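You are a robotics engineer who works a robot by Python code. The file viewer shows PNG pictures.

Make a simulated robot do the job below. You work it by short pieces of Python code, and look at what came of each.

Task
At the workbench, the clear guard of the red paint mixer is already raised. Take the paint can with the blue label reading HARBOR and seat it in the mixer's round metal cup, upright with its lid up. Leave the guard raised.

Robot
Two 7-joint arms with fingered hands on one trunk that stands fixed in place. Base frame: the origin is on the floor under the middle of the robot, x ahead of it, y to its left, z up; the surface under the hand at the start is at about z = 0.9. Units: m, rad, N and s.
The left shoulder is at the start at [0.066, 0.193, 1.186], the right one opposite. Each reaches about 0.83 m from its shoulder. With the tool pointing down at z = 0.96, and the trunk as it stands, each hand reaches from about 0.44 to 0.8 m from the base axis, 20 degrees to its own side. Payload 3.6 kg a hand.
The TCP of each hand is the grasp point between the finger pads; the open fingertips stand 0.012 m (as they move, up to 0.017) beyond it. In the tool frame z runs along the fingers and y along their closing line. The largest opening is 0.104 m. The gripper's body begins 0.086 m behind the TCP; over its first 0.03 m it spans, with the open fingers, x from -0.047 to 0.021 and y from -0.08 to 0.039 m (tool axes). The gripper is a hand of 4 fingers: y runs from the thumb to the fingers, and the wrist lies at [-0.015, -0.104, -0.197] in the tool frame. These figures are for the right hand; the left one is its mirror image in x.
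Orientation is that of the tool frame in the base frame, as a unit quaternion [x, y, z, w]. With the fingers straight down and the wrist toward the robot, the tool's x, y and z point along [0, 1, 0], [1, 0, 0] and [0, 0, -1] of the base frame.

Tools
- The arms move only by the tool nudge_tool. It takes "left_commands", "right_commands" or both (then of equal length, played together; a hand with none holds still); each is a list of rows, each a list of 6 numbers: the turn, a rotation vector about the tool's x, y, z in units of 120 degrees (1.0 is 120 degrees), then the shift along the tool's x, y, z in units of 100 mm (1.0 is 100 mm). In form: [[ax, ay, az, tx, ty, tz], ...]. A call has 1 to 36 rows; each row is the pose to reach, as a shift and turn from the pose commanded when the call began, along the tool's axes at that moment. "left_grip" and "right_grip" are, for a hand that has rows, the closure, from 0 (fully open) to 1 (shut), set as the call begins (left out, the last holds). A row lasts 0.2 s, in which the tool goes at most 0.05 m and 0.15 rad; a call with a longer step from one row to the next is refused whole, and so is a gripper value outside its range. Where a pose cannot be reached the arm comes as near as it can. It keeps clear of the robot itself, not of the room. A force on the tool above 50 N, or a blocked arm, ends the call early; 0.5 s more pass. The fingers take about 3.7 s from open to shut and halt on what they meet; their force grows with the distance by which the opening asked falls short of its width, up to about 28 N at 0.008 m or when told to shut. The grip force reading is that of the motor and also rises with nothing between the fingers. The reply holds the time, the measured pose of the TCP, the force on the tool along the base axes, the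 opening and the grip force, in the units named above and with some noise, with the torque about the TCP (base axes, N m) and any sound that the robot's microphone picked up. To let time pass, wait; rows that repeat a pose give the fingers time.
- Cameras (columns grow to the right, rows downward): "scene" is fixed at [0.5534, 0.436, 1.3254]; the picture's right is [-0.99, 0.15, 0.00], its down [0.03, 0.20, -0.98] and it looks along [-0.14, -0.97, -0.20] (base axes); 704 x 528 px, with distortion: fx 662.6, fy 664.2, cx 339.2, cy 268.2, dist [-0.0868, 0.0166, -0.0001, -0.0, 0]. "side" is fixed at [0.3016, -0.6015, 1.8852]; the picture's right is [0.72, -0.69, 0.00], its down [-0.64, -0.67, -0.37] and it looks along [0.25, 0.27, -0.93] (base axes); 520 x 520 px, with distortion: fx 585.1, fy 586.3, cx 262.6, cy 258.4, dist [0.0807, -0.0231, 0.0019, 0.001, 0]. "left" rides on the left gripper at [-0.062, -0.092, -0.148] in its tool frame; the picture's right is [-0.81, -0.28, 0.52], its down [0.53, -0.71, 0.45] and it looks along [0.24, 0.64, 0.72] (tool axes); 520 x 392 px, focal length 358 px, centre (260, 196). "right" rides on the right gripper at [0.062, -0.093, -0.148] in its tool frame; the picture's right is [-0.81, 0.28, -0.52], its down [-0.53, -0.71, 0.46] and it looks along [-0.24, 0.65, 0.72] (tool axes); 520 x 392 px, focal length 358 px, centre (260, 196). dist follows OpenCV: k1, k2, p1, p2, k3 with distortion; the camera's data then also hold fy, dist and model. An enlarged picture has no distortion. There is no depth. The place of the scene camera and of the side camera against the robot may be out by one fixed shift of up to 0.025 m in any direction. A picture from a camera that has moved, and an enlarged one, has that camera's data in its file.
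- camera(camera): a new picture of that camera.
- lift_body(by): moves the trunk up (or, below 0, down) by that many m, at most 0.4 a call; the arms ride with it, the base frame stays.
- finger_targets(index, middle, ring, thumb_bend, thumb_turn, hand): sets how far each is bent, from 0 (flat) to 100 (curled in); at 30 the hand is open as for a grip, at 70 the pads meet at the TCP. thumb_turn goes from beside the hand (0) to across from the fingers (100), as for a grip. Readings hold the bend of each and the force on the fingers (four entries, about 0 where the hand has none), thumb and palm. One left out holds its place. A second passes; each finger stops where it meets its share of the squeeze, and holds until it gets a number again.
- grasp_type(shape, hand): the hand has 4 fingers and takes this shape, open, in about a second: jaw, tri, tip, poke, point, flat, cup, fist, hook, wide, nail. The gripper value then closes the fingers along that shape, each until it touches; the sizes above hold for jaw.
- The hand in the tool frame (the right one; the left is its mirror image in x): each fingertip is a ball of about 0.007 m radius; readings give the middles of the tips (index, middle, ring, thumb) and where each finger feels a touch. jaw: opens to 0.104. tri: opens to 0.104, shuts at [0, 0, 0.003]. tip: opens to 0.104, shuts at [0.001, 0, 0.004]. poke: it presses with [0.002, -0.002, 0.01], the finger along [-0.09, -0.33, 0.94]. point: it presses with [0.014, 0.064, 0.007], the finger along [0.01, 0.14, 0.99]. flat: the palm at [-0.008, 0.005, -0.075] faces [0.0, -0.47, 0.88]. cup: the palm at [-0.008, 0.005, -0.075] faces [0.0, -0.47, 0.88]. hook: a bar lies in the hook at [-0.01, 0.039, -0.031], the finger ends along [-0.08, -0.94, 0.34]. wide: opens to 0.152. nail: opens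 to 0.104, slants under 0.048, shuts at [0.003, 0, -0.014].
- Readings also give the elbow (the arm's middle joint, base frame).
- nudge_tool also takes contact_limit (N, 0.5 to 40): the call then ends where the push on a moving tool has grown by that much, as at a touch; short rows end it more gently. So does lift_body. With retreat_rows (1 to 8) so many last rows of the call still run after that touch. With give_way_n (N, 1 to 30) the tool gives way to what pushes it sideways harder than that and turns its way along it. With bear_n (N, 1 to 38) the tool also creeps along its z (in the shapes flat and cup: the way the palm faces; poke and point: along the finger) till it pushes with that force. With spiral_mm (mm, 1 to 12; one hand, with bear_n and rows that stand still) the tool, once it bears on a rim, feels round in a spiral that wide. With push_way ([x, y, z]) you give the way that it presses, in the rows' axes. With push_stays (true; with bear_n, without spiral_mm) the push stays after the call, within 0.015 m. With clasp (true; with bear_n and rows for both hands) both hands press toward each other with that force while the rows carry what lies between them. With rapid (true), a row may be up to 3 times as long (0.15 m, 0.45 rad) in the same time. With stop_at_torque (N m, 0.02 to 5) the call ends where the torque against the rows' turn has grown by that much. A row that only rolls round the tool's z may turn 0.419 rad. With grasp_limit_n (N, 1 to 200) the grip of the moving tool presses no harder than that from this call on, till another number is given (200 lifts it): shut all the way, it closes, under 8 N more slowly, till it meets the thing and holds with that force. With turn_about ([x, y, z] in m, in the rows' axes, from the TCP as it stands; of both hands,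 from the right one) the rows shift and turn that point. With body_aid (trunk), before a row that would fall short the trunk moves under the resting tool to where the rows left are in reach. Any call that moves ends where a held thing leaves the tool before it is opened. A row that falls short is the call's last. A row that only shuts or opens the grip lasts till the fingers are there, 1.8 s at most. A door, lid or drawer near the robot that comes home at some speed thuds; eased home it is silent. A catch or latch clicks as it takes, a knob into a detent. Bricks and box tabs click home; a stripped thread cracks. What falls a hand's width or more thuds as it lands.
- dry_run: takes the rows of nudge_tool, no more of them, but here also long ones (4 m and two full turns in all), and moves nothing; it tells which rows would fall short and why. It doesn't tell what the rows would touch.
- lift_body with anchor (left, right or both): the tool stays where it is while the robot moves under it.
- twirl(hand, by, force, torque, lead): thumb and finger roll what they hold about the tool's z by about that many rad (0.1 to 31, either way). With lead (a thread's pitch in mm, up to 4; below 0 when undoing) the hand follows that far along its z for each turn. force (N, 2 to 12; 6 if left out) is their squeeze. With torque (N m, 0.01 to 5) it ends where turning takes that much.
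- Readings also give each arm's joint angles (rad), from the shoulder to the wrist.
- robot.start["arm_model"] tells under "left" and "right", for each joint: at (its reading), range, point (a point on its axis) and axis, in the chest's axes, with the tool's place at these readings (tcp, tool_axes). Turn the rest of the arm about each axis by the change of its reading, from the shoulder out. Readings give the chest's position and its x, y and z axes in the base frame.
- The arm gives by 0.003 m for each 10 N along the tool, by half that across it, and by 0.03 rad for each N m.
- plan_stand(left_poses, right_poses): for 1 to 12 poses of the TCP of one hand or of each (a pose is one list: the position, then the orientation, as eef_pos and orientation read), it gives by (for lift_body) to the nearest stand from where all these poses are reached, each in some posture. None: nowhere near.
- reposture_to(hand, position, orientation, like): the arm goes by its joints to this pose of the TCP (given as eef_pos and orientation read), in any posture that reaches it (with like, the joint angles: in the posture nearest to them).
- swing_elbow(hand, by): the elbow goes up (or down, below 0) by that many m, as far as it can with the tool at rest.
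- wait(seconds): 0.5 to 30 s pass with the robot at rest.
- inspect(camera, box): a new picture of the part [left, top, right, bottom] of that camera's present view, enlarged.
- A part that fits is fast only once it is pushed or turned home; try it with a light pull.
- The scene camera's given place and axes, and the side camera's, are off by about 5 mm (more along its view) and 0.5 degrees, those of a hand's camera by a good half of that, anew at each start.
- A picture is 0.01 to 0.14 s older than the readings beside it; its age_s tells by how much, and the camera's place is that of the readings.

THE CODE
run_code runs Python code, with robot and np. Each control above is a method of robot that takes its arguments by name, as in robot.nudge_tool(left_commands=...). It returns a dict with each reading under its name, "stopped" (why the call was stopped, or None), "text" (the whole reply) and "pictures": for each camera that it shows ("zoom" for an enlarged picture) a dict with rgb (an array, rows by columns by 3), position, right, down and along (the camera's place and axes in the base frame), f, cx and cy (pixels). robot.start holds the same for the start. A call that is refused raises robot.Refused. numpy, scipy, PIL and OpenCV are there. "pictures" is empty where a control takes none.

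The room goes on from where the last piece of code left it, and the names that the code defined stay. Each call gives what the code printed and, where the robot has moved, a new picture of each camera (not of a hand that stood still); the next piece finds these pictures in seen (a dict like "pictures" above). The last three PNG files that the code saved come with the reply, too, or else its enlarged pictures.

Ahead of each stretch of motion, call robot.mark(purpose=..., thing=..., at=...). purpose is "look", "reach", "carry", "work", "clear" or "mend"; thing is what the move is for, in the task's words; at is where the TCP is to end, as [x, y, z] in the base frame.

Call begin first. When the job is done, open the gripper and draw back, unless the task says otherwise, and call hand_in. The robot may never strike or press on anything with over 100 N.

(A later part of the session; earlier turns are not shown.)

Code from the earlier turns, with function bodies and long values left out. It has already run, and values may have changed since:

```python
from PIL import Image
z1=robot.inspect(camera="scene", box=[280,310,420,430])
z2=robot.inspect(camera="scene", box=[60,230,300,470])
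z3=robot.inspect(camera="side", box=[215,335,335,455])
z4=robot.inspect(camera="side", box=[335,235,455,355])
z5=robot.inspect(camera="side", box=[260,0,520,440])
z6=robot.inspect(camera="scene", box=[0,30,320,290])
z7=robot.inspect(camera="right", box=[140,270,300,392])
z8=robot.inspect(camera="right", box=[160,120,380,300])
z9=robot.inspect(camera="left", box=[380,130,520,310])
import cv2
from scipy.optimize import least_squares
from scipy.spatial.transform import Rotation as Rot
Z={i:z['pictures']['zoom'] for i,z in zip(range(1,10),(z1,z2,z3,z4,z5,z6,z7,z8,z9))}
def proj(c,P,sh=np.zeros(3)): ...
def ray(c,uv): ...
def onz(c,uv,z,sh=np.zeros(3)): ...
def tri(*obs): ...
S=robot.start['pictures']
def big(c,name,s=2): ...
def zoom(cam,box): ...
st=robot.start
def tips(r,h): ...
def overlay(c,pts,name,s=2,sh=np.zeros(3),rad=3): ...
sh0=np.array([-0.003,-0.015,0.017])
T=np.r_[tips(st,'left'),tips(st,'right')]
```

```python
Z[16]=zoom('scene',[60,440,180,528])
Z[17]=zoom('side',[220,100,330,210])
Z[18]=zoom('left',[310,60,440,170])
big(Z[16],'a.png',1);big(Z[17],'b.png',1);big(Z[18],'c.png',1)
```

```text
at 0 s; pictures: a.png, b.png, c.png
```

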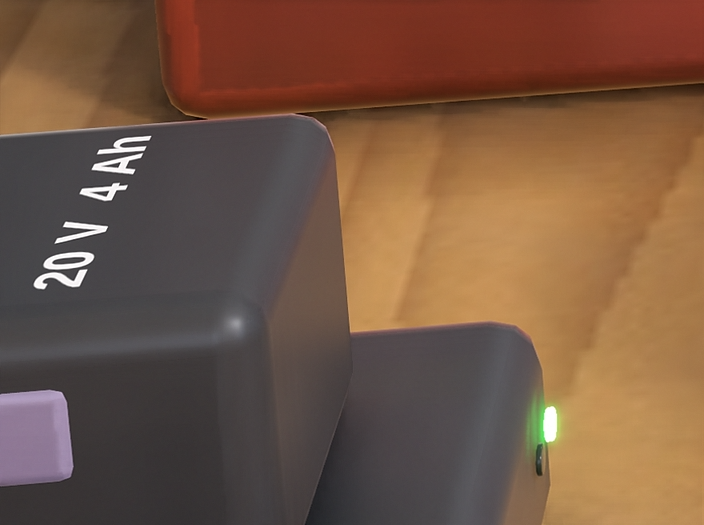

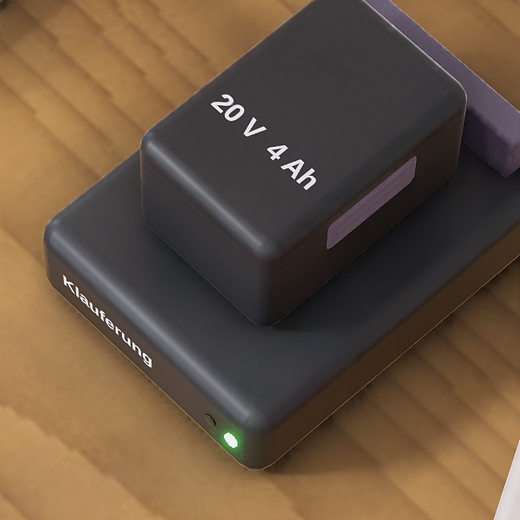

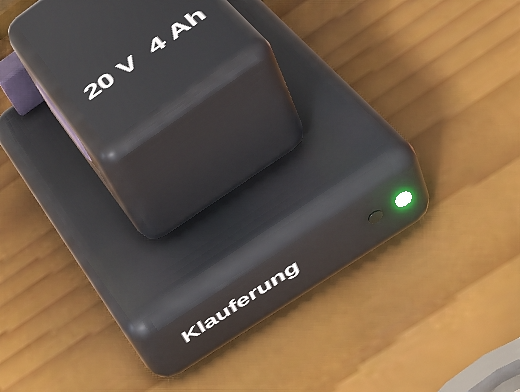

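```python
camof={1:'scene',2:'scene',3:'side',4:'side',5:'side',6:'scene',7:'right',8:'right',9:'left',10:'scene',11:'side',12:'side',13:'scene',14:'scene',15:'right',16:'scene',17:'side',18:'left'}
names=['scene','side','right','left']
def corr(c,name,x):
    i=names.index(name);d=x[3+6*i:6+6*i];w=x[6+6*i:9+6*i]
    c=dict(c);B=np.array([c['right'],c['down'],c['along']]).T
    pos=np.array(c['position'])+B@d+(x[:3] if i<2 else 0)
    B=B@Rot.from_rotvec(w).as_matrix()
    c.update(position=pos,right=B[:,0],down=B[:,1],along=B[:,2]);return c
known=[(10,(596,345),T[3]),(10,(119,392.5),T[2]),(11,(64,421),T[3]),(11,(356,231.5),T[0]),(12,(400,466),T[6]),(13,(150,420),T[4])]
free={'w':[(14,(344.5,176)),(12,(197.5,184.5)),(15,(97.5,253.5)),(9,(461,132))],
      'led':[(16,(552,424)),(17,(231,440)),(18,(403.5,199)),(15,(420.5,118.5))],
      'b':[(1,(343.3,135.8)),(3,(253,297)),(7,(303,229))]}
h=lambda L:[(a/2,b/2) for a,b in L]
circ={'can':[(1,h([(323,297),(941,290),(634,189),(634,386)])),(3,[(95,245),(413,255),(252,88),(255,413)]),
  (7,h([(540,100),(480,113),(425,141),(338,262),(317,350),(320,430),(342,505),(383,578),(440,637),(600,103),(660,122),(735,175),(790,270)]))],
 'cup':[(4,[(222,69),(287,74),(345,93),(395,127),(433,172),(457,226),(464,285),(451,343),(420,393),(371,429),(310,446),(244,444),(182,421),(128,383),(89,333),(68,275),(66,215),(83,160),(117,115),(166,83)]),
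  (2,[(265,236),(468,220),(370,200),(360,259)]),(8,h([(463,270),(472,225),(498,192),(537,176),(470,325),(492,380),(528,432),(577,473),(632,499)]))]}
th=np.linspace(0,2*np.pi,721)
def circle(p,th=th): return np.c_[p[0]+p[3]*np.cos(th),p[1]+p[3]*np.sin(th),np.full_like(th,p[2])]
def cres(c,p,pts):
    uv=proj(c,circle(p)).astype(np.float32);d=np.linalg.norm(np.array(c['position'])-p[:3]);out=[]
    uv=proj(c,circle(p))
    for q in pts:
        k=np.argmin(np.sum((uv[:-1]-q)**2,1));t=uv[k+1]-uv[k];t/=np.linalg.norm(t);e=np.array(q)-uv[k]
        out.append((t[0]*e[1]-t[1]*e[0])/c['f']*d)
    return np.array(out)
def res(x):
    r=[x[:3]/0.015]
    for i in range(4):
        k=1 if i<2 else .6
        r+= [x[3+6*i:6+6*i]/(np.array([.003,.003,.005])*k),x[6+6*i:9+6*i]/(0.005*k)]
    C={i:corr(Z[i],camof[i],x) for i in camof}
    for i,uv,P in known:
        d=np.linalg.norm(C[i]['position']-P);r.append((proj(C[i],P)[0]-uv)/C[i]['f']*d/0.0015)
    for j,(k,L) in enumerate(free.items()):
        P=x[27+3*j:30+3*j]
        for i,uv in L:
            d=np.linalg.norm(C[i]['position']-P);r.append((proj(C[i],P)[0]-uv)/C[i]['f']*d/0.0005)
    for j,(k,L) in enumerate(circ.items()):
        p=x[36+4*j:40+4*j]
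        for i,pts in L:r.append(cres(C[i],p,pts)/0.0007)
    return np.concatenate(r)
x0=np.r_[sh0,np.zeros(24),.465,-.23,1.028,.65,-.25,.92,.395,-.54,1.025,.405,-.53,1.025,.053,.64,-.53,1.03,.068]
sol=least_squares(res,x0,x_scale=0.01);X=sol.x
cov=np.linalg.inv(sol.jac.T@sol.jac);sd=np.sqrt(np.diag(cov))
print(sol.cost,len(sol.fun));print('shift',X[:3]);print(X[3:27].reshape(4,6));print(X[27:36].reshape(3,3));print('can',X[36:40],sd[36:40]);print('cup',X[40:44],sd[40:44])
C={i:corr(Z[i],camof[i],X) for i in camof}
CS={k:corr(S[k],k,X) for k in names}
can=X[36:40].copy();cup=X[40:44].copy()
# bottom of can, cup floor
f=lambda p:np.r_[cres(C[7],np.r_[can[:2],p[0],can[3]],h([(107,500),(120,590),(160,665),(230,723),(310,744),(125,395)])),cres(C[3],np.r_[can[:2],p[0],can[3]],[(250,443)])]
s=least_squares(f,[0.9],x_scale=.01);print('can bottom',s.x,s.fun)
f=lambda p:np.r_[cres(C[2],np.r_[cup[:2],p[0],cup[3]],[(360,337),(300,330),(430,327)]),cres(C[8],np.r_[cup[:2],p[0],cup[3]],h([(398,355),(420,452),(490,530),(590,548)]))]
s=least_squares(f,[0.98],x_scale=.01);print('cup outer bottom',s.x,s.fun)
f=lambda p:cres(C[4],np.r_[cup[:2],p[0],p[1]],[(143,156),(197,140),(252,141),(303,158),(348,189),(382,230),(399,278),(401,330)])
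s=least_squares(f,[0.98,.06],x_scale=.01);print('cup floor',s.x,s.fun)
# guard corners
print('guard near low front',tri((C[6],(496,433)),(C[5],(276,273))))
print('guard far low front',tri((C[6],(501,388)),(C[5],(436,423))))
print('guard near top front',tri((C[6],(449,76)),(C[5],(318,139))))
```

```text
22.30338384462712 115
shift [ 0.0019 -0.0138  0.0096]
[[ 0.0003 -0.0024 -0.0005 -0.0006  0.0029  0.0048]
 [ 0.0005  0.0007  0.0052 -0.0002 -0.0014 -0.0019]
 [ 0.0002  0.0003  0.0007 -0.0014 -0.0004 -0.0018]
 [-0.0017  0.0005  0.0016  0.0029 -0.0005  0.0008]]
[[ 0.4687 -0.2296  1.0212]
 [ 0.6618 -0.2528  0.9271]
 [ 0.3968 -0.5392  1.0217]]
can [ 0.4081 -0.5283  1.0238  0.0535] [0.001  0.0014 0.0016 0.0003]
cup [ 0.6423 -0.551   1.0396  0.0696] [0.0014 0.0015 0.0017 0.0003]
can bottom [0.899] [-0.001  -0.      0.0006  0.0011  0.0012 -0.0009 -0.0005]
cup outer bottom [0.9868] [ 0.0005 -0.0012  0.0016 -0.0028  0.0007  0.0018 -0.0033]
cup floor [0.9888 0.0619] [ 0.0008  0.0002  0.0001 -0.0001 -0.0001  0.0003 -0.0004 -0.0007]
guard near low front (array([ 0.5714, -0.4391,  1.1955]), [0.0002075832273109404, 0.00020758322731106516])
guard far low front (array([ 0.5702, -0.664 ,  1.1961]), [0.000276232099875605, 0.00027623209987546224])
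guard near top front (array([ 0.5915, -0.4377,  1.4221]), [0.00011611026451300502, 0.00011611026451302911])
at 0 s; pictures: none, as the robot has not moved
```

```python
print('table edge',[onz(CS['side'],uv,0.9) for uv in [(165,352),(300,510),(10,180)]])
print('table right end',[onz(CS['scene'],uv,0.9) for uv in [(290,373),(60,386)]])
print('mixer corners',[onz(CS['side'],uv,0.985) for uv in [(283,306),(386,406),(383,214),(491,308)]])
print('guard hinge near',onz(C[6],(217,468),1.18))
from scipy.spatial.transform import Slerp
def side_R(yaw,pitch=0):
    R0=np.array([[0,0,1],[0,-1,0],[1,0,0]],float).T
    return Rot.from_euler('z',yaw,degrees=True)*Rot.from_euler('y',pitch,degrees=True)*Rot.from_matrix(R0)
cmd={'p':np.array(st['right_eef_pos']),'R':Rot.from_quat(st['right_orientation'])}
def rows_of(poses,base=None):
    b=base or cmd;out=[]
    for p,R in poses:
        out.append(list((b['R'].inv()*R).as_rotvec()/np.radians(120))+list(b['R'].inv().apply(np.array(p)-b['p'])/0.1))
    return [[float(v) for v in r] for r in out]
def steps(poses):
    P=[(cmd['p'],cmd['R'])]+poses
    return max(np.linalg.norm(a[0]-b[0]) for a,b in zip(P,P[1:])),max((a[1].inv()*b[1]).magnitude() for a,b in zip(P,P[1:]))
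def ease(n,a=0.3):
    t=np.arange(1,n+1)/n;v=1/(1-a)
    return np.where(t<a,v*t*t/(2*a),np.where(t>1-a,1-v*(1-t)**2/(2*a),v*(t-a/2)))
def bez(P,s):
    P=[np.array(p,float) for p in P]
    while len(P)>1:P=[a*(1-s)+b*s for a,b in zip(P,P[1:])]
    return P[0]
Rg=side_R(5,4)
pg=np.r_[can[:2],can[2]-0.021]+Rg.apply([0,0,0.015])
pre=pg-Rg.apply([0,0,0.075])+[0,0,0.005]
print(pg,pre,Rg.as_quat())
sl=Slerp([0,1],Rot.concatenate([cmd['R'],Rg]))
path1=[(bez([cmd['p'],[0.35,-0.53,1.15],pre],s),sl(min(1,s))) for s in ease(20,0.25)]
print(steps(path1))
# rough hand model (wide)
hand=[]
for x in (0.008,-0.011,-0.03):
    for y,z in ((0.02,-0.09),(0.045,-0.072),(0.068,-0.055),(0.08,-0.033),(0.085,-0.014)):hand.append((x,y,z,0.01))
for y,z in ((-0.035,-0.09),(-0.052,-0.06),(-0.07,-0.035),(-0.084,-0.014)):hand.append((0,y,z,0.012))
hand+=[(-0.012,-0.015,-0.11,0.035),(-0.015,-0.071,-0.153,0.045),(-0.015,-0.104,-0.197,0.06),(0.062,-0.093,-0.148,0.025)]
hand=np.array(hand)
def cyl_d(P,c,r,z0,z1):
    a=np.linalg.norm(P[:,:2]-c[:2],axis=1)-r;b=np.maximum(P[:,2]-z1,z0-P[:,2])
    return np.where((a>0)&(b>0),np.hypot(a,b),np.maximum(a,b))
for p,R in path1[10:]:
    P=p+R.apply(hand[:,:3]);print(p,(cyl_d(P,can,can[3],.9,can[2])-hand[:,3]).min().round(3),(P[:,2]-hand[:,3]).min().round(3))
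Rc=side_R(12,4)
pc=np.r_[cup[:2],pg[2]+0.089]+Rc.apply([0,0,0.015])*[1,1,0]
full=path1+[(pg,Rg),(pg+[0,0,0.16],Rg),(pc+[0,0,0.07],Rc),(pc,Rc),(pc-Rc.apply([0,0,.15]),Rc)]
print(robot.dry_run(right_commands=rows_of(full))['text'])
```

```text
table edge [array([ 0.3342, -0.3407,  0.9   ]), array([ 0.3296, -0.6708,  0.9   ]), array([0.3348, 0.1139, 0.9   ])]
table right end [array([ 0.4727, -0.7405,  0.9   ]), array([ 0.8848, -0.7339,  0.9   ])]
mixer corners [array([ 0.5169, -0.4375,  0.985 ]), array([ 0.5208, -0.6545,  0.985 ]), array([ 0.7545, -0.4373,  0.985 ]), array([ 0.7549, -0.6656,  0.985 ])]
guard hinge near [ 0.747  -0.4266  1.18  ]
[ 0.423  -0.527   1.0017] [ 0.3485 -0.5336  1.012 ] [ 0.7307  0.0319  0.6813 -0.0297]
(np.float64(0.021291172938383333), 0.13350625945675995)
[ 0.3485 -0.5119  1.1312] 0.111 1.103
[ 0.3487 -0.5176  1.1129] 0.091 1.085
[ 0.3488 -0.5225  1.0946] 0.073 1.068
[ 0.3488 -0.5265  1.0763] 0.057 1.052
[ 0.3488 -0.5296  1.0579] 0.048 1.022
[ 0.3487 -0.5317  1.0414] 0.046 0.995
[ 0.3486 -0.5328  1.0285] 0.046 0.975
[ 0.3485 -0.5333  1.0193] 0.047 0.962
[ 0.3485 -0.5335  1.0138] 0.047 0.953
[ 0.3485 -0.5336  1.012 ] 0.046 0.951
every row is in reach
right fingertips at the last pose, as now bent (base frame): [[0.527, -0.634, 1.107], [0.527, -0.635, 1.09], [0.522, -0.637, 1.073], [0.501, -0.52, 1.101]]
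at 0 s; pictures: scene, side
```

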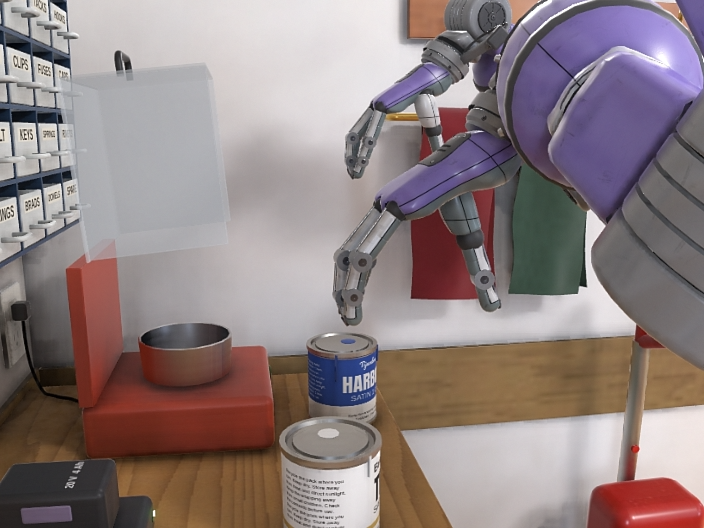

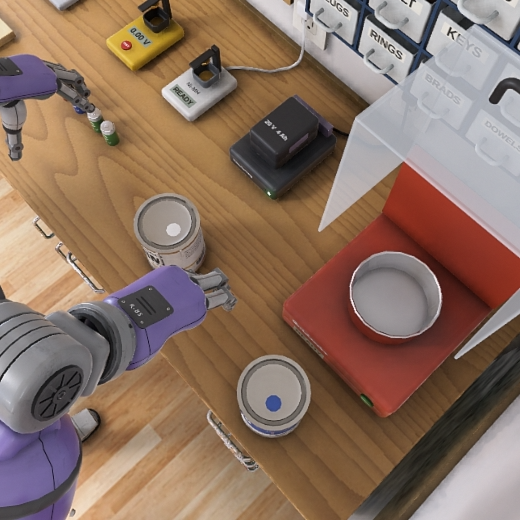

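```python
def go(poses,**kw):
    r=robot.nudge_tool(right_commands=rows_of(poses),**kw)
    if r['stopped'] is None: cmd['p'],cmd['R']=np.array(poses[-1][0]),poses[-1][1]
    else: cmd['p'],cmd['R']=np.array(r['right_eef_pos']),Rot.from_quat(r['right_orientation'])
    return r
def show(r):
    print('stopped:',r['stopped']);print('\n'.join(l for l in r['text'].split('\n') if not l.startswith('left_')))
pre=pg-Rg.apply([0,0,0.06])+[0,0,0.008]
path1=[(bez([cmd['p'],[0.35,-0.53,1.15],pre],s),sl(min(1,s))) for s in ease(20,0.25)]
robot.mark(purpose="reach",thing="paint can with the blue label reading HARBOR",at=[float(v) for v in pg])
r=robot.grasp_type(shape="wide",hand="right");show(r)
r=go(path1);show(r);print(cmd['p'],cmd['R'].as_quat())
```

```text
stopped: None
t: 0.9
right_eef_pos: [0.3444, -0.4276, 1.2862]
right_orientation: [0.707, 0.707, 0.0, 0.0]
right_wrist_force: [-0.1, -0.3, 0.8]
right_moment: [-0.02, 0.01, 0.03]
right_finger_gap: 0.1496
right_grasp_force: 0.1
right_shape: wide
right_bend: [15.0, 17.0, 14.0, 0.0, 100.0]
right_finger forces: [0.0, 0.0, 0.0, 0.1, 0.0, 0.0]
right_fingertips: [[0.0059, 0.082, -0.0131], [-0.0114, 0.0826, -0.0123], [-0.0284, 0.0818, -0.0161], [-0.0001, -0.083, -0.0141]]
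right_joint angles: [1.019, 1.845, 0.278, 1.77, 1.878, -1.689, 0.269]
right_elbow: [0.0425, -0.4898, 1.278]
trunk travel left (down, up): [-0.419, 0.117]
chest position: [0.049, -0.0, 1.1955]
chest axes: [[0.8941, 0.0, -0.448], [0.0, 1.0, 0.0], [0.448, 0.0, 0.8941]]
stopped: None
t: 5.4
right_eef_pos: [0.3635, -0.5339, 1.0129]
right_orientation: [0.73, 0.034, 0.682, -0.029]
right_wrist_force: [0.4, 0.3, -0.5]
right_moment: [-0.01, 0.02, -0.02]
right_finger_gap: 0.1519
right_grasp_force: 0.0
right_shape: wide
right_bend: [14.0, 16.0, 13.0, 0.0, 100.0]
right_finger forces: [0.0, 0.0, 0.1, 0.1, 0.1, 0.0]
right_fingertips: [[0.006, 0.0826, -0.0149], [-0.0109, 0.0831, -0.0124], [-0.0279, 0.0844, -0.017], [-0.0001, -0.0838, -0.015]]
right_joint angles: [0.628, -0.094, 1.346, 2.215, 0.902, -1.061, 0.668]
right_elbow: [0.1227, -0.193, 0.8801]
right joints allow a turn about the tool's z of: [2.094, -3.665]
trunk travel left (down, up): [-0.419, 0.117]
chest position: [0.0488, -0.0001, 1.1958]
chest axes: [[0.8943, 0.0, -0.4475], [0.0, 1.0, 0.0001], [0.4475, 0.0, 0.8943]]
[ 0.3634 -0.5323  1.0139] [ 0.7307  0.0319  0.6813 -0.0297]
at 5 s; pictures: scene, right, side
```

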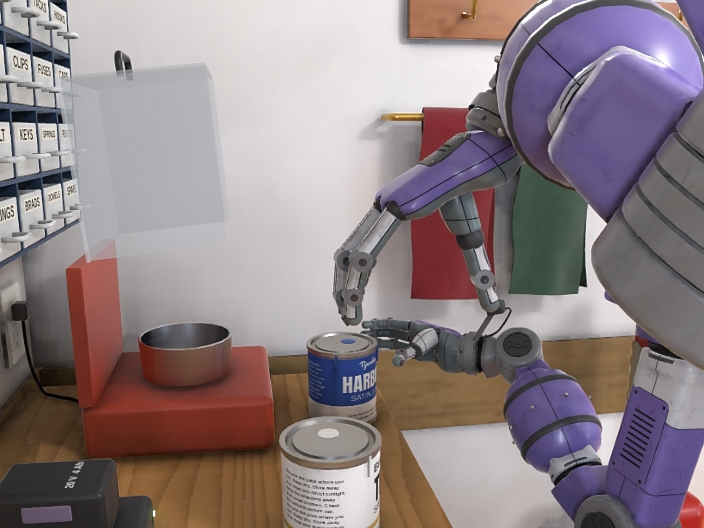

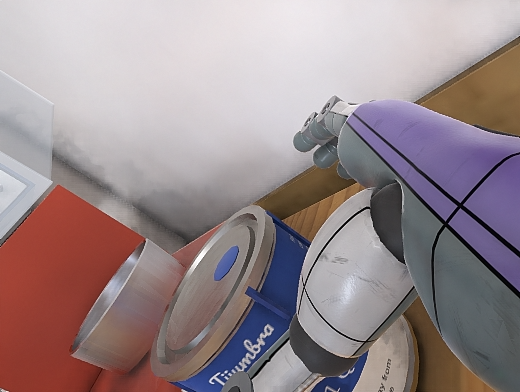

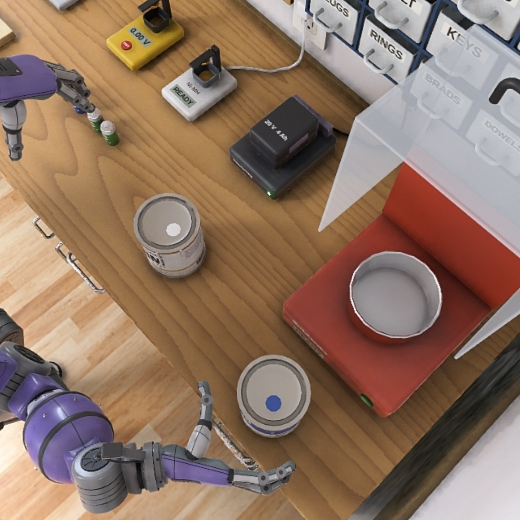

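```python
r1=r
def zc(cam,box): return corr(zoom(cam,box),cam,X)
t2=np.linspace(0,2*np.pi,40,endpoint=False)
pts=np.r_[circle(can,t2),circle(np.r_[can[:2],0.9,can[3]],t2),circle(cup,t2),tips(r,'right')]
A=zc('side',[160,340,330,510]);B=zc('scene',[295,290,495,430]);D=zc('right',[40,90,440,392])
overlay(A,pts,'a.png',rad=2);overlay(B,pts,'b.png',rad=2);overlay(D,pts,'c.png',rad=2)
```

```text
at 5 s; pictures: a.png, b.png, c.png
```

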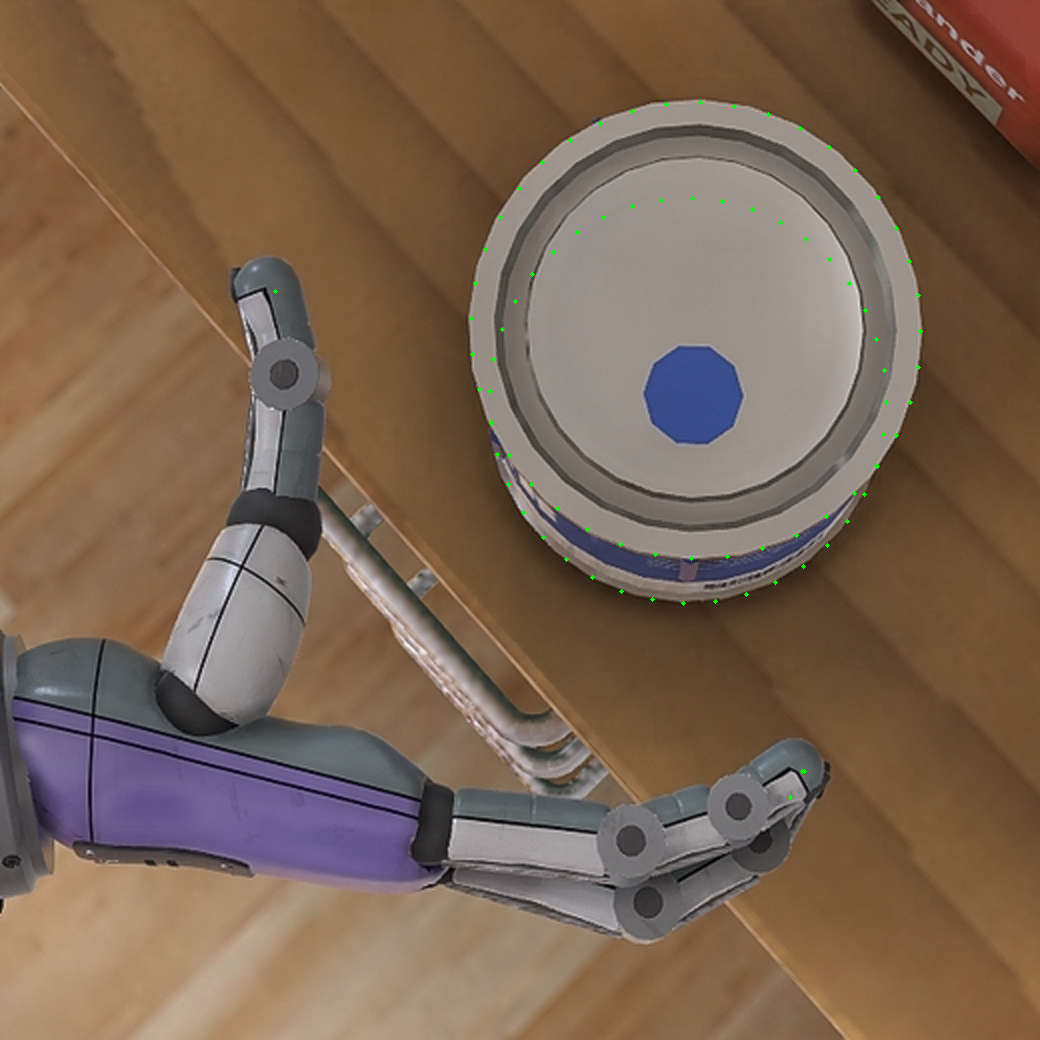

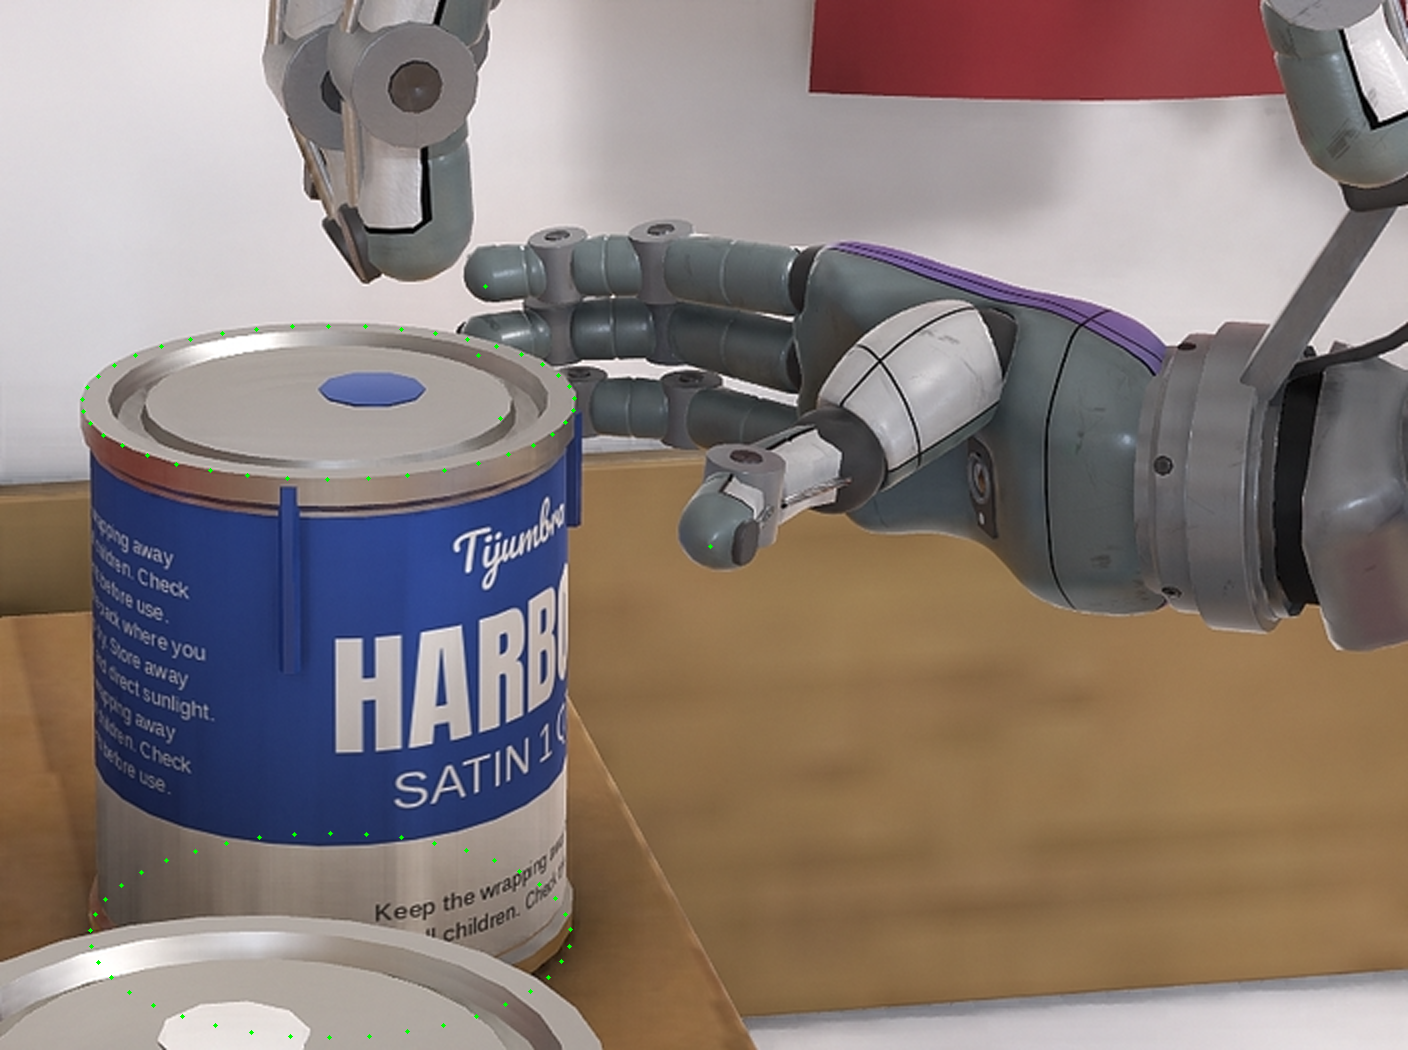

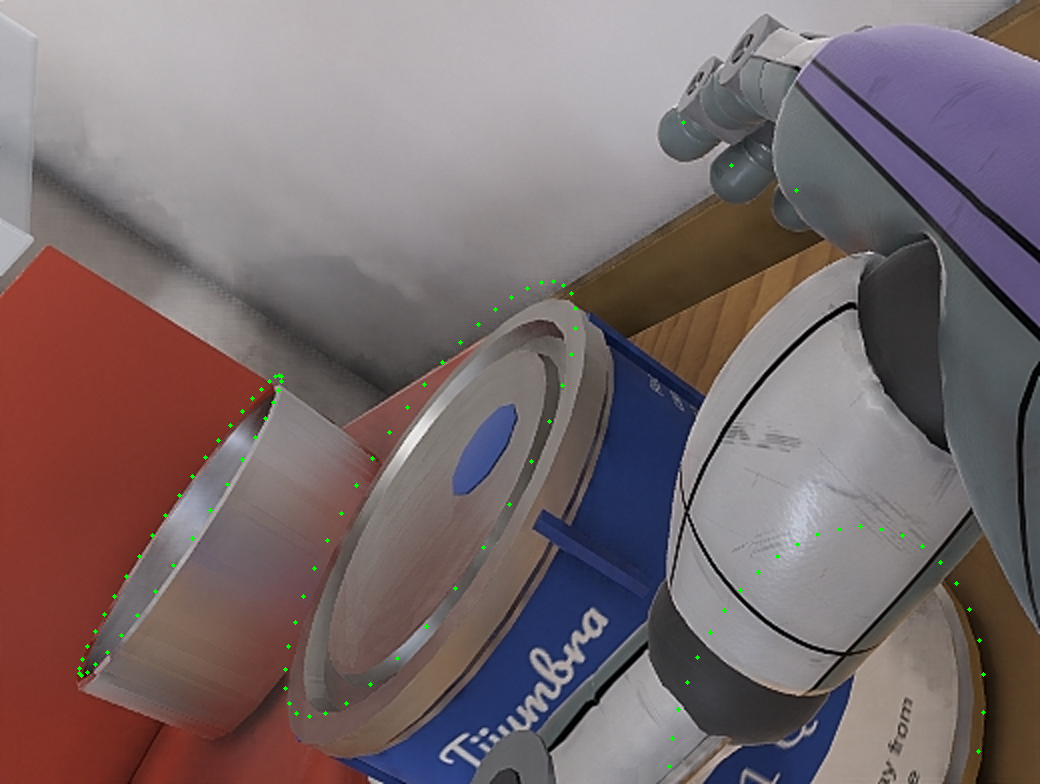

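```python
Z[19]=zoom('side',[160,340,330,510]);Z[20]=zoom('scene',[295,290,495,430]);Z[21]=zoom('right',[40,90,440,392])
camof.update({19:'side',20:'scene',21:'right'})
T1=tips(r1,'right')
known+=[(19,(135,143.5),T1[3]),(19,(398.5,383.5),T1[0]),(20,(357.5,267),T1[3]),(20,(246.5,136),T1[0]),(21,(343,66.5),T1[0]),(21,(369,87),T1[1])]
free['b']+=[(21,(242.5,224.5))]
circ['can']+=[(21,h([(560,299),(585,325),(583,385),(560,455),(497,572),(440,650),(370,714),(325,729),(302,700),(310,630),(345,540),(420,415),(480,345)]))]
circ['cup']+=[(21,h([(277,385),(78,685),(255,465),(215,530),(165,595),(200,467),(135,570)]))]
sol=least_squares(res,X,x_scale=0.01);X=sol.x
sd=np.sqrt(np.diag(np.linalg.inv(sol.jac.T@sol.jac)))
print(sol.cost,len(sol.fun));print('shift',X[:3]);print(X[3:27].reshape(4,6));print('can',X[36:40],sd[36:40]);print('cup',X[40:44],sd[40:44])
C={i:corr(Z[i],camof[i],X) for i in camof};CS={k:corr(S[k],k,X) for k in names}
can=X[36:40].copy();cup=X[40:44].copy()
f=lambda p:np.r_[cres(C[7],np.r_[can[:2],p[0],can[3]],h([(107,500),(120,590),(160,665),(230,723),(310,744),(125,395)])),cres(C[21],np.r_[can[:2],p[0],can[3]],h([(983,690),(970,625)]))]
s=least_squares(f,[0.9],x_scale=.01);print('can bottom',s.x,s.fun);zb=s.x[0]
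f=lambda p:cres(C[4],np.r_[cup[:2],p[0],p[1]],[(143,156),(197,140),(252,141),(303,158),(348,189),(382,230),(399,278),(401,330)])
s=least_squares(f,[0.98,.06],x_scale=.01);print('cup floor',s.x,s.fun)
print('guard',tri((C[6],(496,433)),(C[5],(276,273))),tri((C[6],(501,388)),(C[5],(436,423))))
R1=Rot.from_quat(r1['right_orientation']);p1=np.array(r1['right_eef_pos'])
for n,uv in dict(thumb_base=(200,700),thumb_mcp=(275,530),thumb_ip=(284,374),thumb_tip=(270,287),palm1=(270,715),palm2=(360,728),palm3=(425,778),idx_mcp=(432,820),idx_pip=(631,840),idx_dip=(738,806),idx_tip=(797,767)).items():
    print(n,R1.inv().apply(onz(C[19],(uv[0]/2,uv[1]/2),1.025)-p1))
```

```text
59.03378493265598 149
shift [ 0.001  -0.011   0.0116]
[[ 0.0005 -0.0025 -0.0029 -0.0043 -0.0008  0.0046]
 [ 0.0011  0.0012  0.0053 -0.0003  0.0016 -0.006 ]
 [-0.0023 -0.0015  0.0013 -0.0013  0.0026 -0.0051]
 [-0.0027  0.001   0.0026  0.0022 -0.0022  0.0006]]
can [ 0.4104 -0.5283  1.021   0.0537] [0.0005 0.0005 0.0005 0.0002]
cup [ 0.646  -0.5502  1.0372  0.0701] [0.0009 0.0006 0.0005 0.0002]
can bottom [0.8986] [-0.0001  0.001   0.0016  0.0018  0.0016 -0.0003 -0.0012 -0.0011]
cup floor [0.9863 0.0623] [ 0.0006 -0.     -0.0001 -0.0001 -0.      0.0004 -0.0002 -0.0005]
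guard (array([ 0.5738, -0.4376,  1.1943]), [4.410561705230436e-05, 4.4105617052418315e-05]) (array([ 0.5735, -0.6637,  1.1943]), [0.00019724550181174816, 0.0001972455018115649])
thumb_base [ 0.0059 -0.03   -0.0935]
thumb_mcp [ 0.0086 -0.0432 -0.0549]
thumb_ip [ 0.0105 -0.0663 -0.0277]
thumb_tip [ 0.0114 -0.0829 -0.0152]
palm1 [ 0.0064 -0.0158 -0.0852]
palm2 [ 0.0071  0.0016 -0.0736]
palm3 [ 0.0072  0.02   -0.0717]
idx_mcp [ 0.0067  0.0273 -0.0772]
idx_pip [ 0.0084  0.0639 -0.0505]
idx_dip [ 0.0098  0.0772 -0.0289]
idx_tip [ 0.0109  0.0818 -0.0137]
at 5 s; pictures: 028_zoom.png, 029_zoom.png, 030_zoom.png
```

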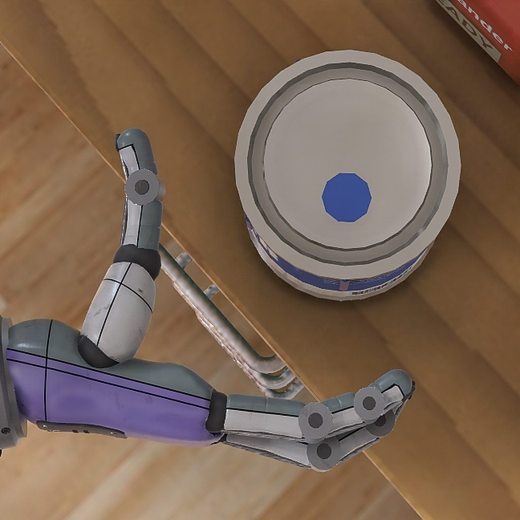

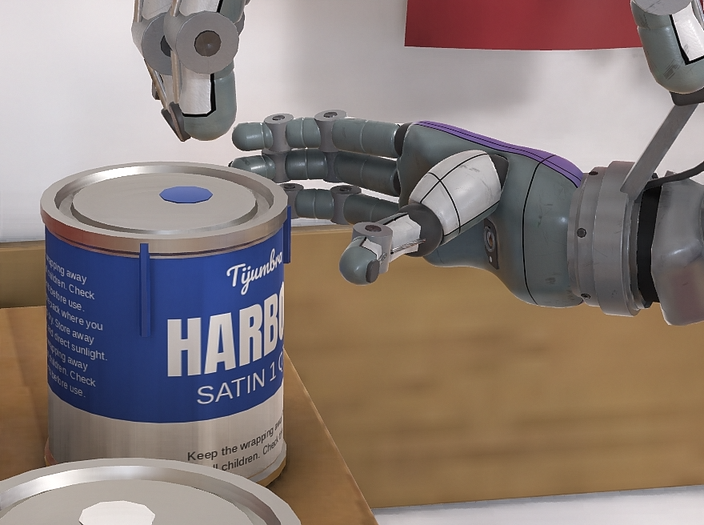

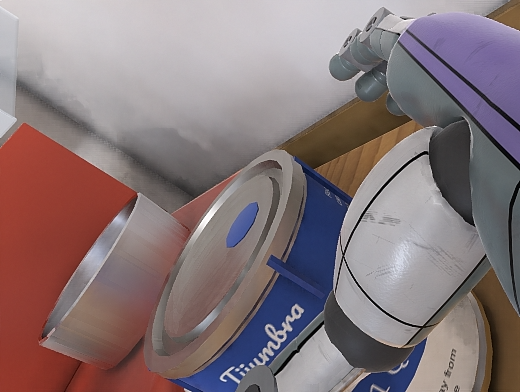

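```python
pg=np.r_[can[:2],can[2]-0.022]+Rg.apply([0,-0.009,0.007])
p0=cmd['p'].copy()
robot.mark(purpose="reach",thing="paint can with the blue label reading HARBOR",at=[float(v) for v in pg])
r=go([(p0+(pg-p0)*s,Rg) for s in ease(6,0.35)]);show(r)
if r['stopped'] is None:
    r=go([(pg,Rg)]*2,right_grip=1.0);show(r)
print(pg)
r2=r
pts=np.r_[circle(can,t2),tips(r,'right')]
A=zc('side',[180,320,340,480]);B=zc('scene',[290,305,450,430]);D=zc('right',[100,60,440,392])
overlay(A,pts,'a.png',rad=2);overlay(B,pts,'b.png',rad=2);overlay(D,pts,'c.png',rad=2)
```

```text
stopped: None
t: 6.9
right_eef_pos: [0.419, -0.5187, 0.9978]
right_orientation: [0.73, 0.035, 0.681, -0.029]
right_wrist_force: [-0.1, -0.5, -0.1]
right_moment: [-0.03, 0.0, -0.05]
right_finger_gap: 0.1519
right_grasp_force: 0.1
right_shape: wide
right_bend: [14.0, 16.0, 13.0, 0.0, 100.0]
right_finger forces: [0.1, 0.0, 0.1, 0.0, 0.0, 0.1]
right_fingertips: [[0.006, 0.0826, -0.0149], [-0.0109, 0.0831, -0.0124], [-0.0279, 0.0844, -0.017], [-0.0001, -0.0838, -0.015]]
right_joint angles: [0.511, -0.066, 1.077, 2.143, 0.757, -0.796, 0.827]
right_elbow: [0.0939, -0.198, 0.8727]
right joints allow a turn about the tool's z of: [2.269, -0.349]
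trunk travel left (down, up): [-0.419, 0.117]
chest position: [0.0488, -0.0, 1.1956]
chest axes: [[0.8941, 0.0, -0.4478], [0.0, 1.0, 0.0], [0.4478, 0.0, 0.8941]]
stopped: None
t: 9.9
right_eef_pos: [0.4185, -0.5186, 0.9982]
right_orientation: [0.73, 0.035, 0.682, -0.028]
right_wrist_force: [-0.2, -0.2, -1.1]
right_mean force: [-0.3, -0.67, 0.27]
right_moment: [-0.11, -0.09, -0.08]
right_finger_gap: 0.1208
right_grasp_force: 27.8
right_shape: wide
right_bend: [27.0, 27.0, 26.0, 33.0, 98.0]
right_finger forces: [15.6, 9.3, 6.2, 0.1, 30.4, 0.0]
right_fingertips: [[0.0067, 0.0671, -0.0043], [-0.0113, 0.0659, 0.0007], [-0.0276, 0.0664, -0.0039], [0.0013, -0.0509, 0.0037]]
right_touch: [[0.0086, 0.0559, -0.033], [-0.0105, 0.0617, 0.0004], [-0.0274, 0.0625, -0.0095], [0.0023, -0.0437, -0.0246]]
right_joint angles: [0.51, -0.068, 1.077, 2.145, 0.761, -0.791, 0.822]
right_elbow: [0.0955, -0.1956, 0.8747]
right joints allow a turn about the tool's z of: [2.269, -0.349]
trunk travel left (down, up): [-0.419, 0.117]
chest position: [0.0488, -0.0001, 1.1956]
chest axes: [[0.8942, 0.0, -0.4478], [0.0, 1.0, 0.0001], [0.4478, -0.0001, 0.8942]]
[ 0.4166 -0.5187  0.9985]
at 10 s; pictures: scene, right, side, a.png, b.png, c.png
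```

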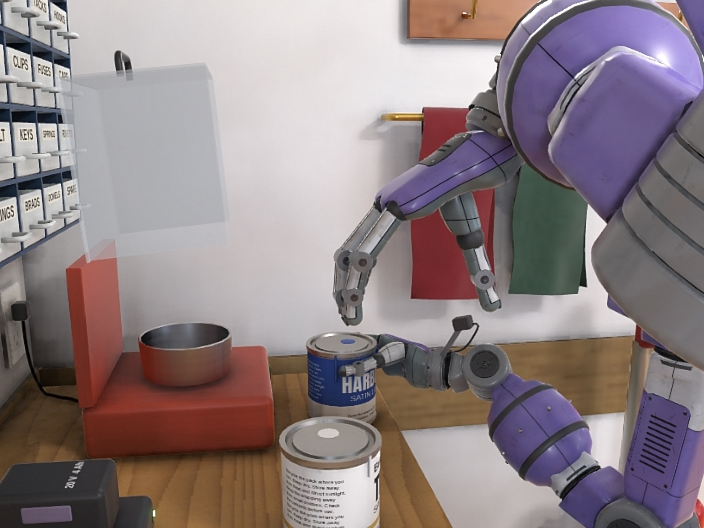

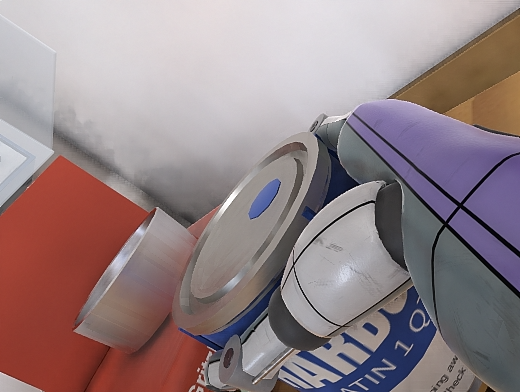

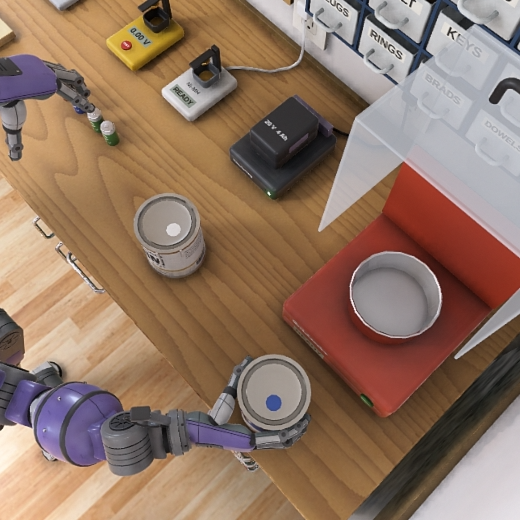

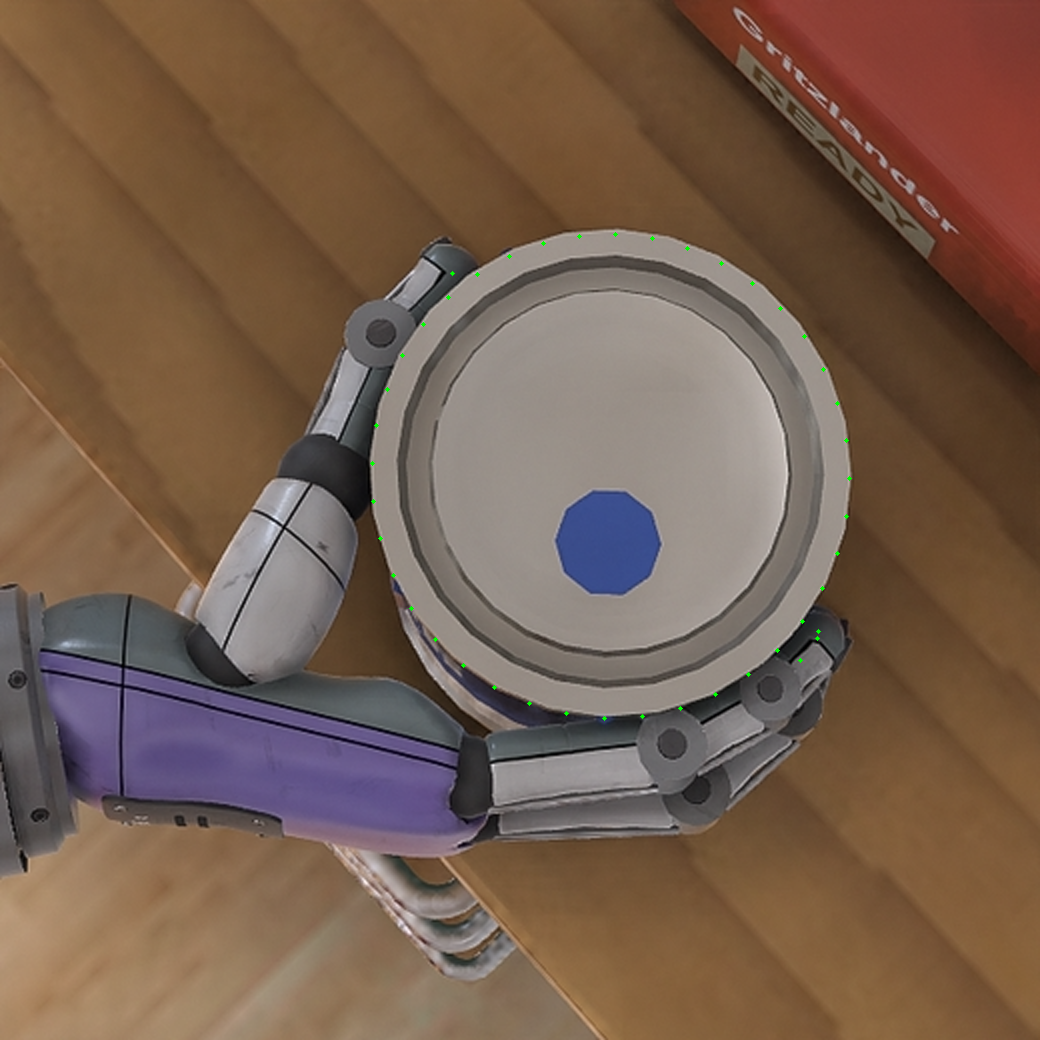

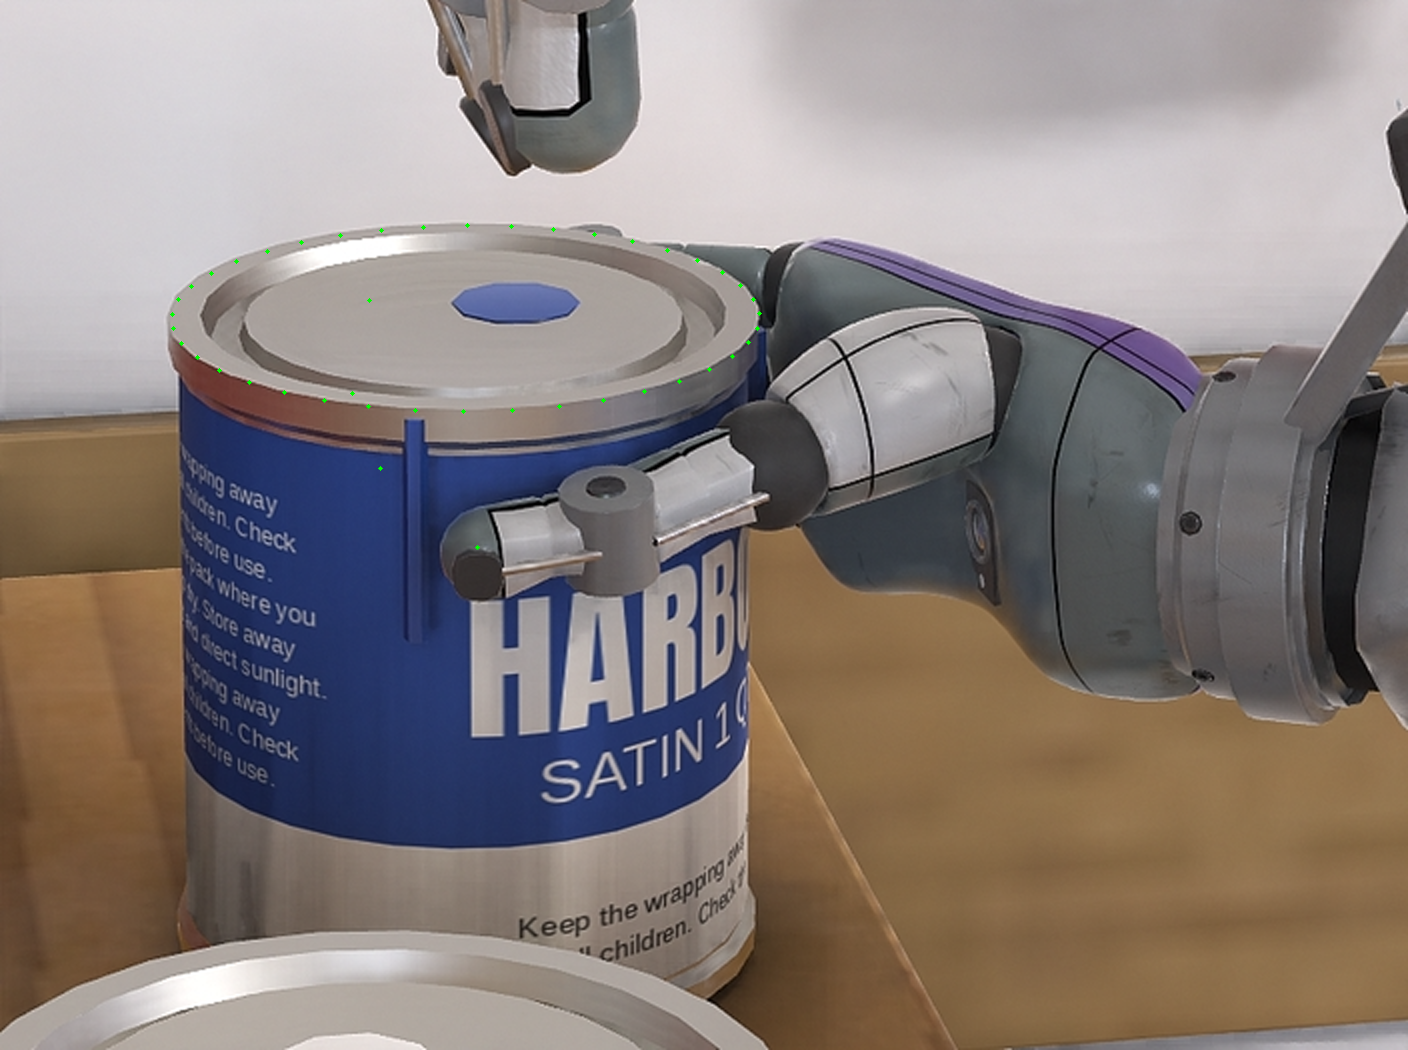

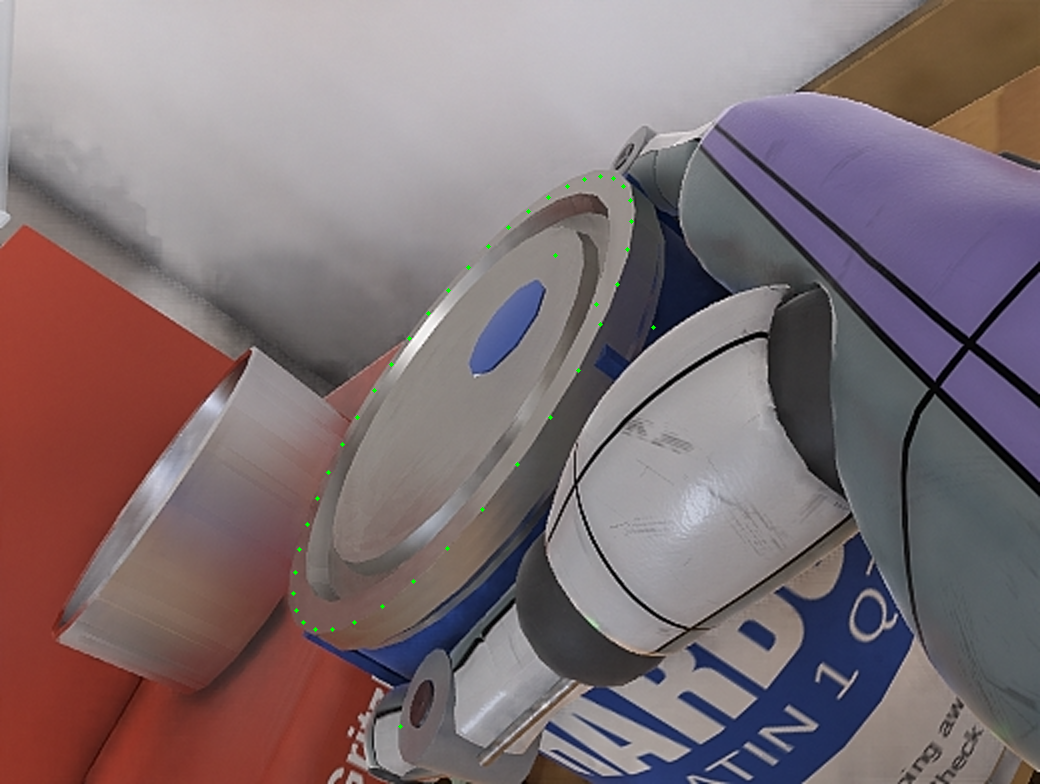

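```python
R2=Rot.from_quat(r2['right_orientation']);p2=np.array(r2['right_eef_pos'])
top_t=R2.inv().apply(can[:3]-p2);ax_t=R2.inv().apply([0,0,1]);H=can[2]-0.899
ring_t=R2.inv().apply(np.r_[circle(can,t2),circle(np.r_[can[:2],0.899,can[3]],t2)]-p2)
Rc=side_R(12,4)
pc=np.r_[cup[:2],0.9863+H]-Rc.apply(top_t)
print(top_t,pc)
robot.mark(purpose="carry",thing="paint can with the blue label reading HARBOR",at=[float(v) for v in pc])
r=go([(pg+np.array([0,0,0.035])*s,Rg) for s in ease(5,0.4)]);show(r);r3=r
def held_pts(r): return np.array(r['right_eef_pos'])+Rot.from_quat(r['right_orientation']).apply(ring_t)
pts=held_pts(r)
A=zc('side',[180,320,340,480]);B=zc('scene',[290,290,450,420]);D=zc('right',[100,60,440,392])
overlay(A,pts,'a.png',rad=2);overlay(B,pts,'b.png',rad=2);overlay(D,pts,'c.png',rad=2)
```

```text
[ 0.0221  0.0091 -0.0104] [ 0.6528 -0.5395  1.0855]
stopped: None
t: 11.2
right_eef_pos: [0.4171, -0.5198, 1.0323]
right_orientation: [0.73, 0.031, 0.682, -0.031]
right_wrist_force: [-0.3, 0.2, -9.5]
right_moment: [0.1, -0.11, -0.04]
right_finger_gap: 0.1188
right_grasp_force: 28.3
right_shape: wide
right_bend: [27.0, 27.0, 26.0, 34.0, 99.0]
right_finger forces: [14.3, 9.5, 6.6, 0.1, 29.9, 0.0]
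right_fingertips: [[0.0053, 0.0661, -0.0039], [-0.0132, 0.0647, 0.0007], [-0.0295, 0.0662, -0.003], [-0.0021, -0.0525, 0.0025]]
right_touch: [[0.0046, 0.0625, -0.0122], [-0.013, 0.06, -0.0007], [-0.0293, 0.0611, -0.0097], [0.0004, -0.0443, -0.0236]]
right_joint angles: [0.515, 0.0, 1.054, 2.222, 0.658, -0.878, 0.995]
right_elbow: [0.0946, -0.2184, 0.8757]
right joints allow a turn about the tool's z of: [2.094, -0.524]
trunk travel left (down, up): [-0.419, 0.117]
chest position: [0.0497, -0.0007, 1.1947]
chest axes: [[0.8936, 0.0002, -0.4488], [0.0, 1.0, 0.0005], [0.4488, -0.0005, 0.8936]]
at 11 s; pictures: scene, right, side, a.png, b.png, c.png
```

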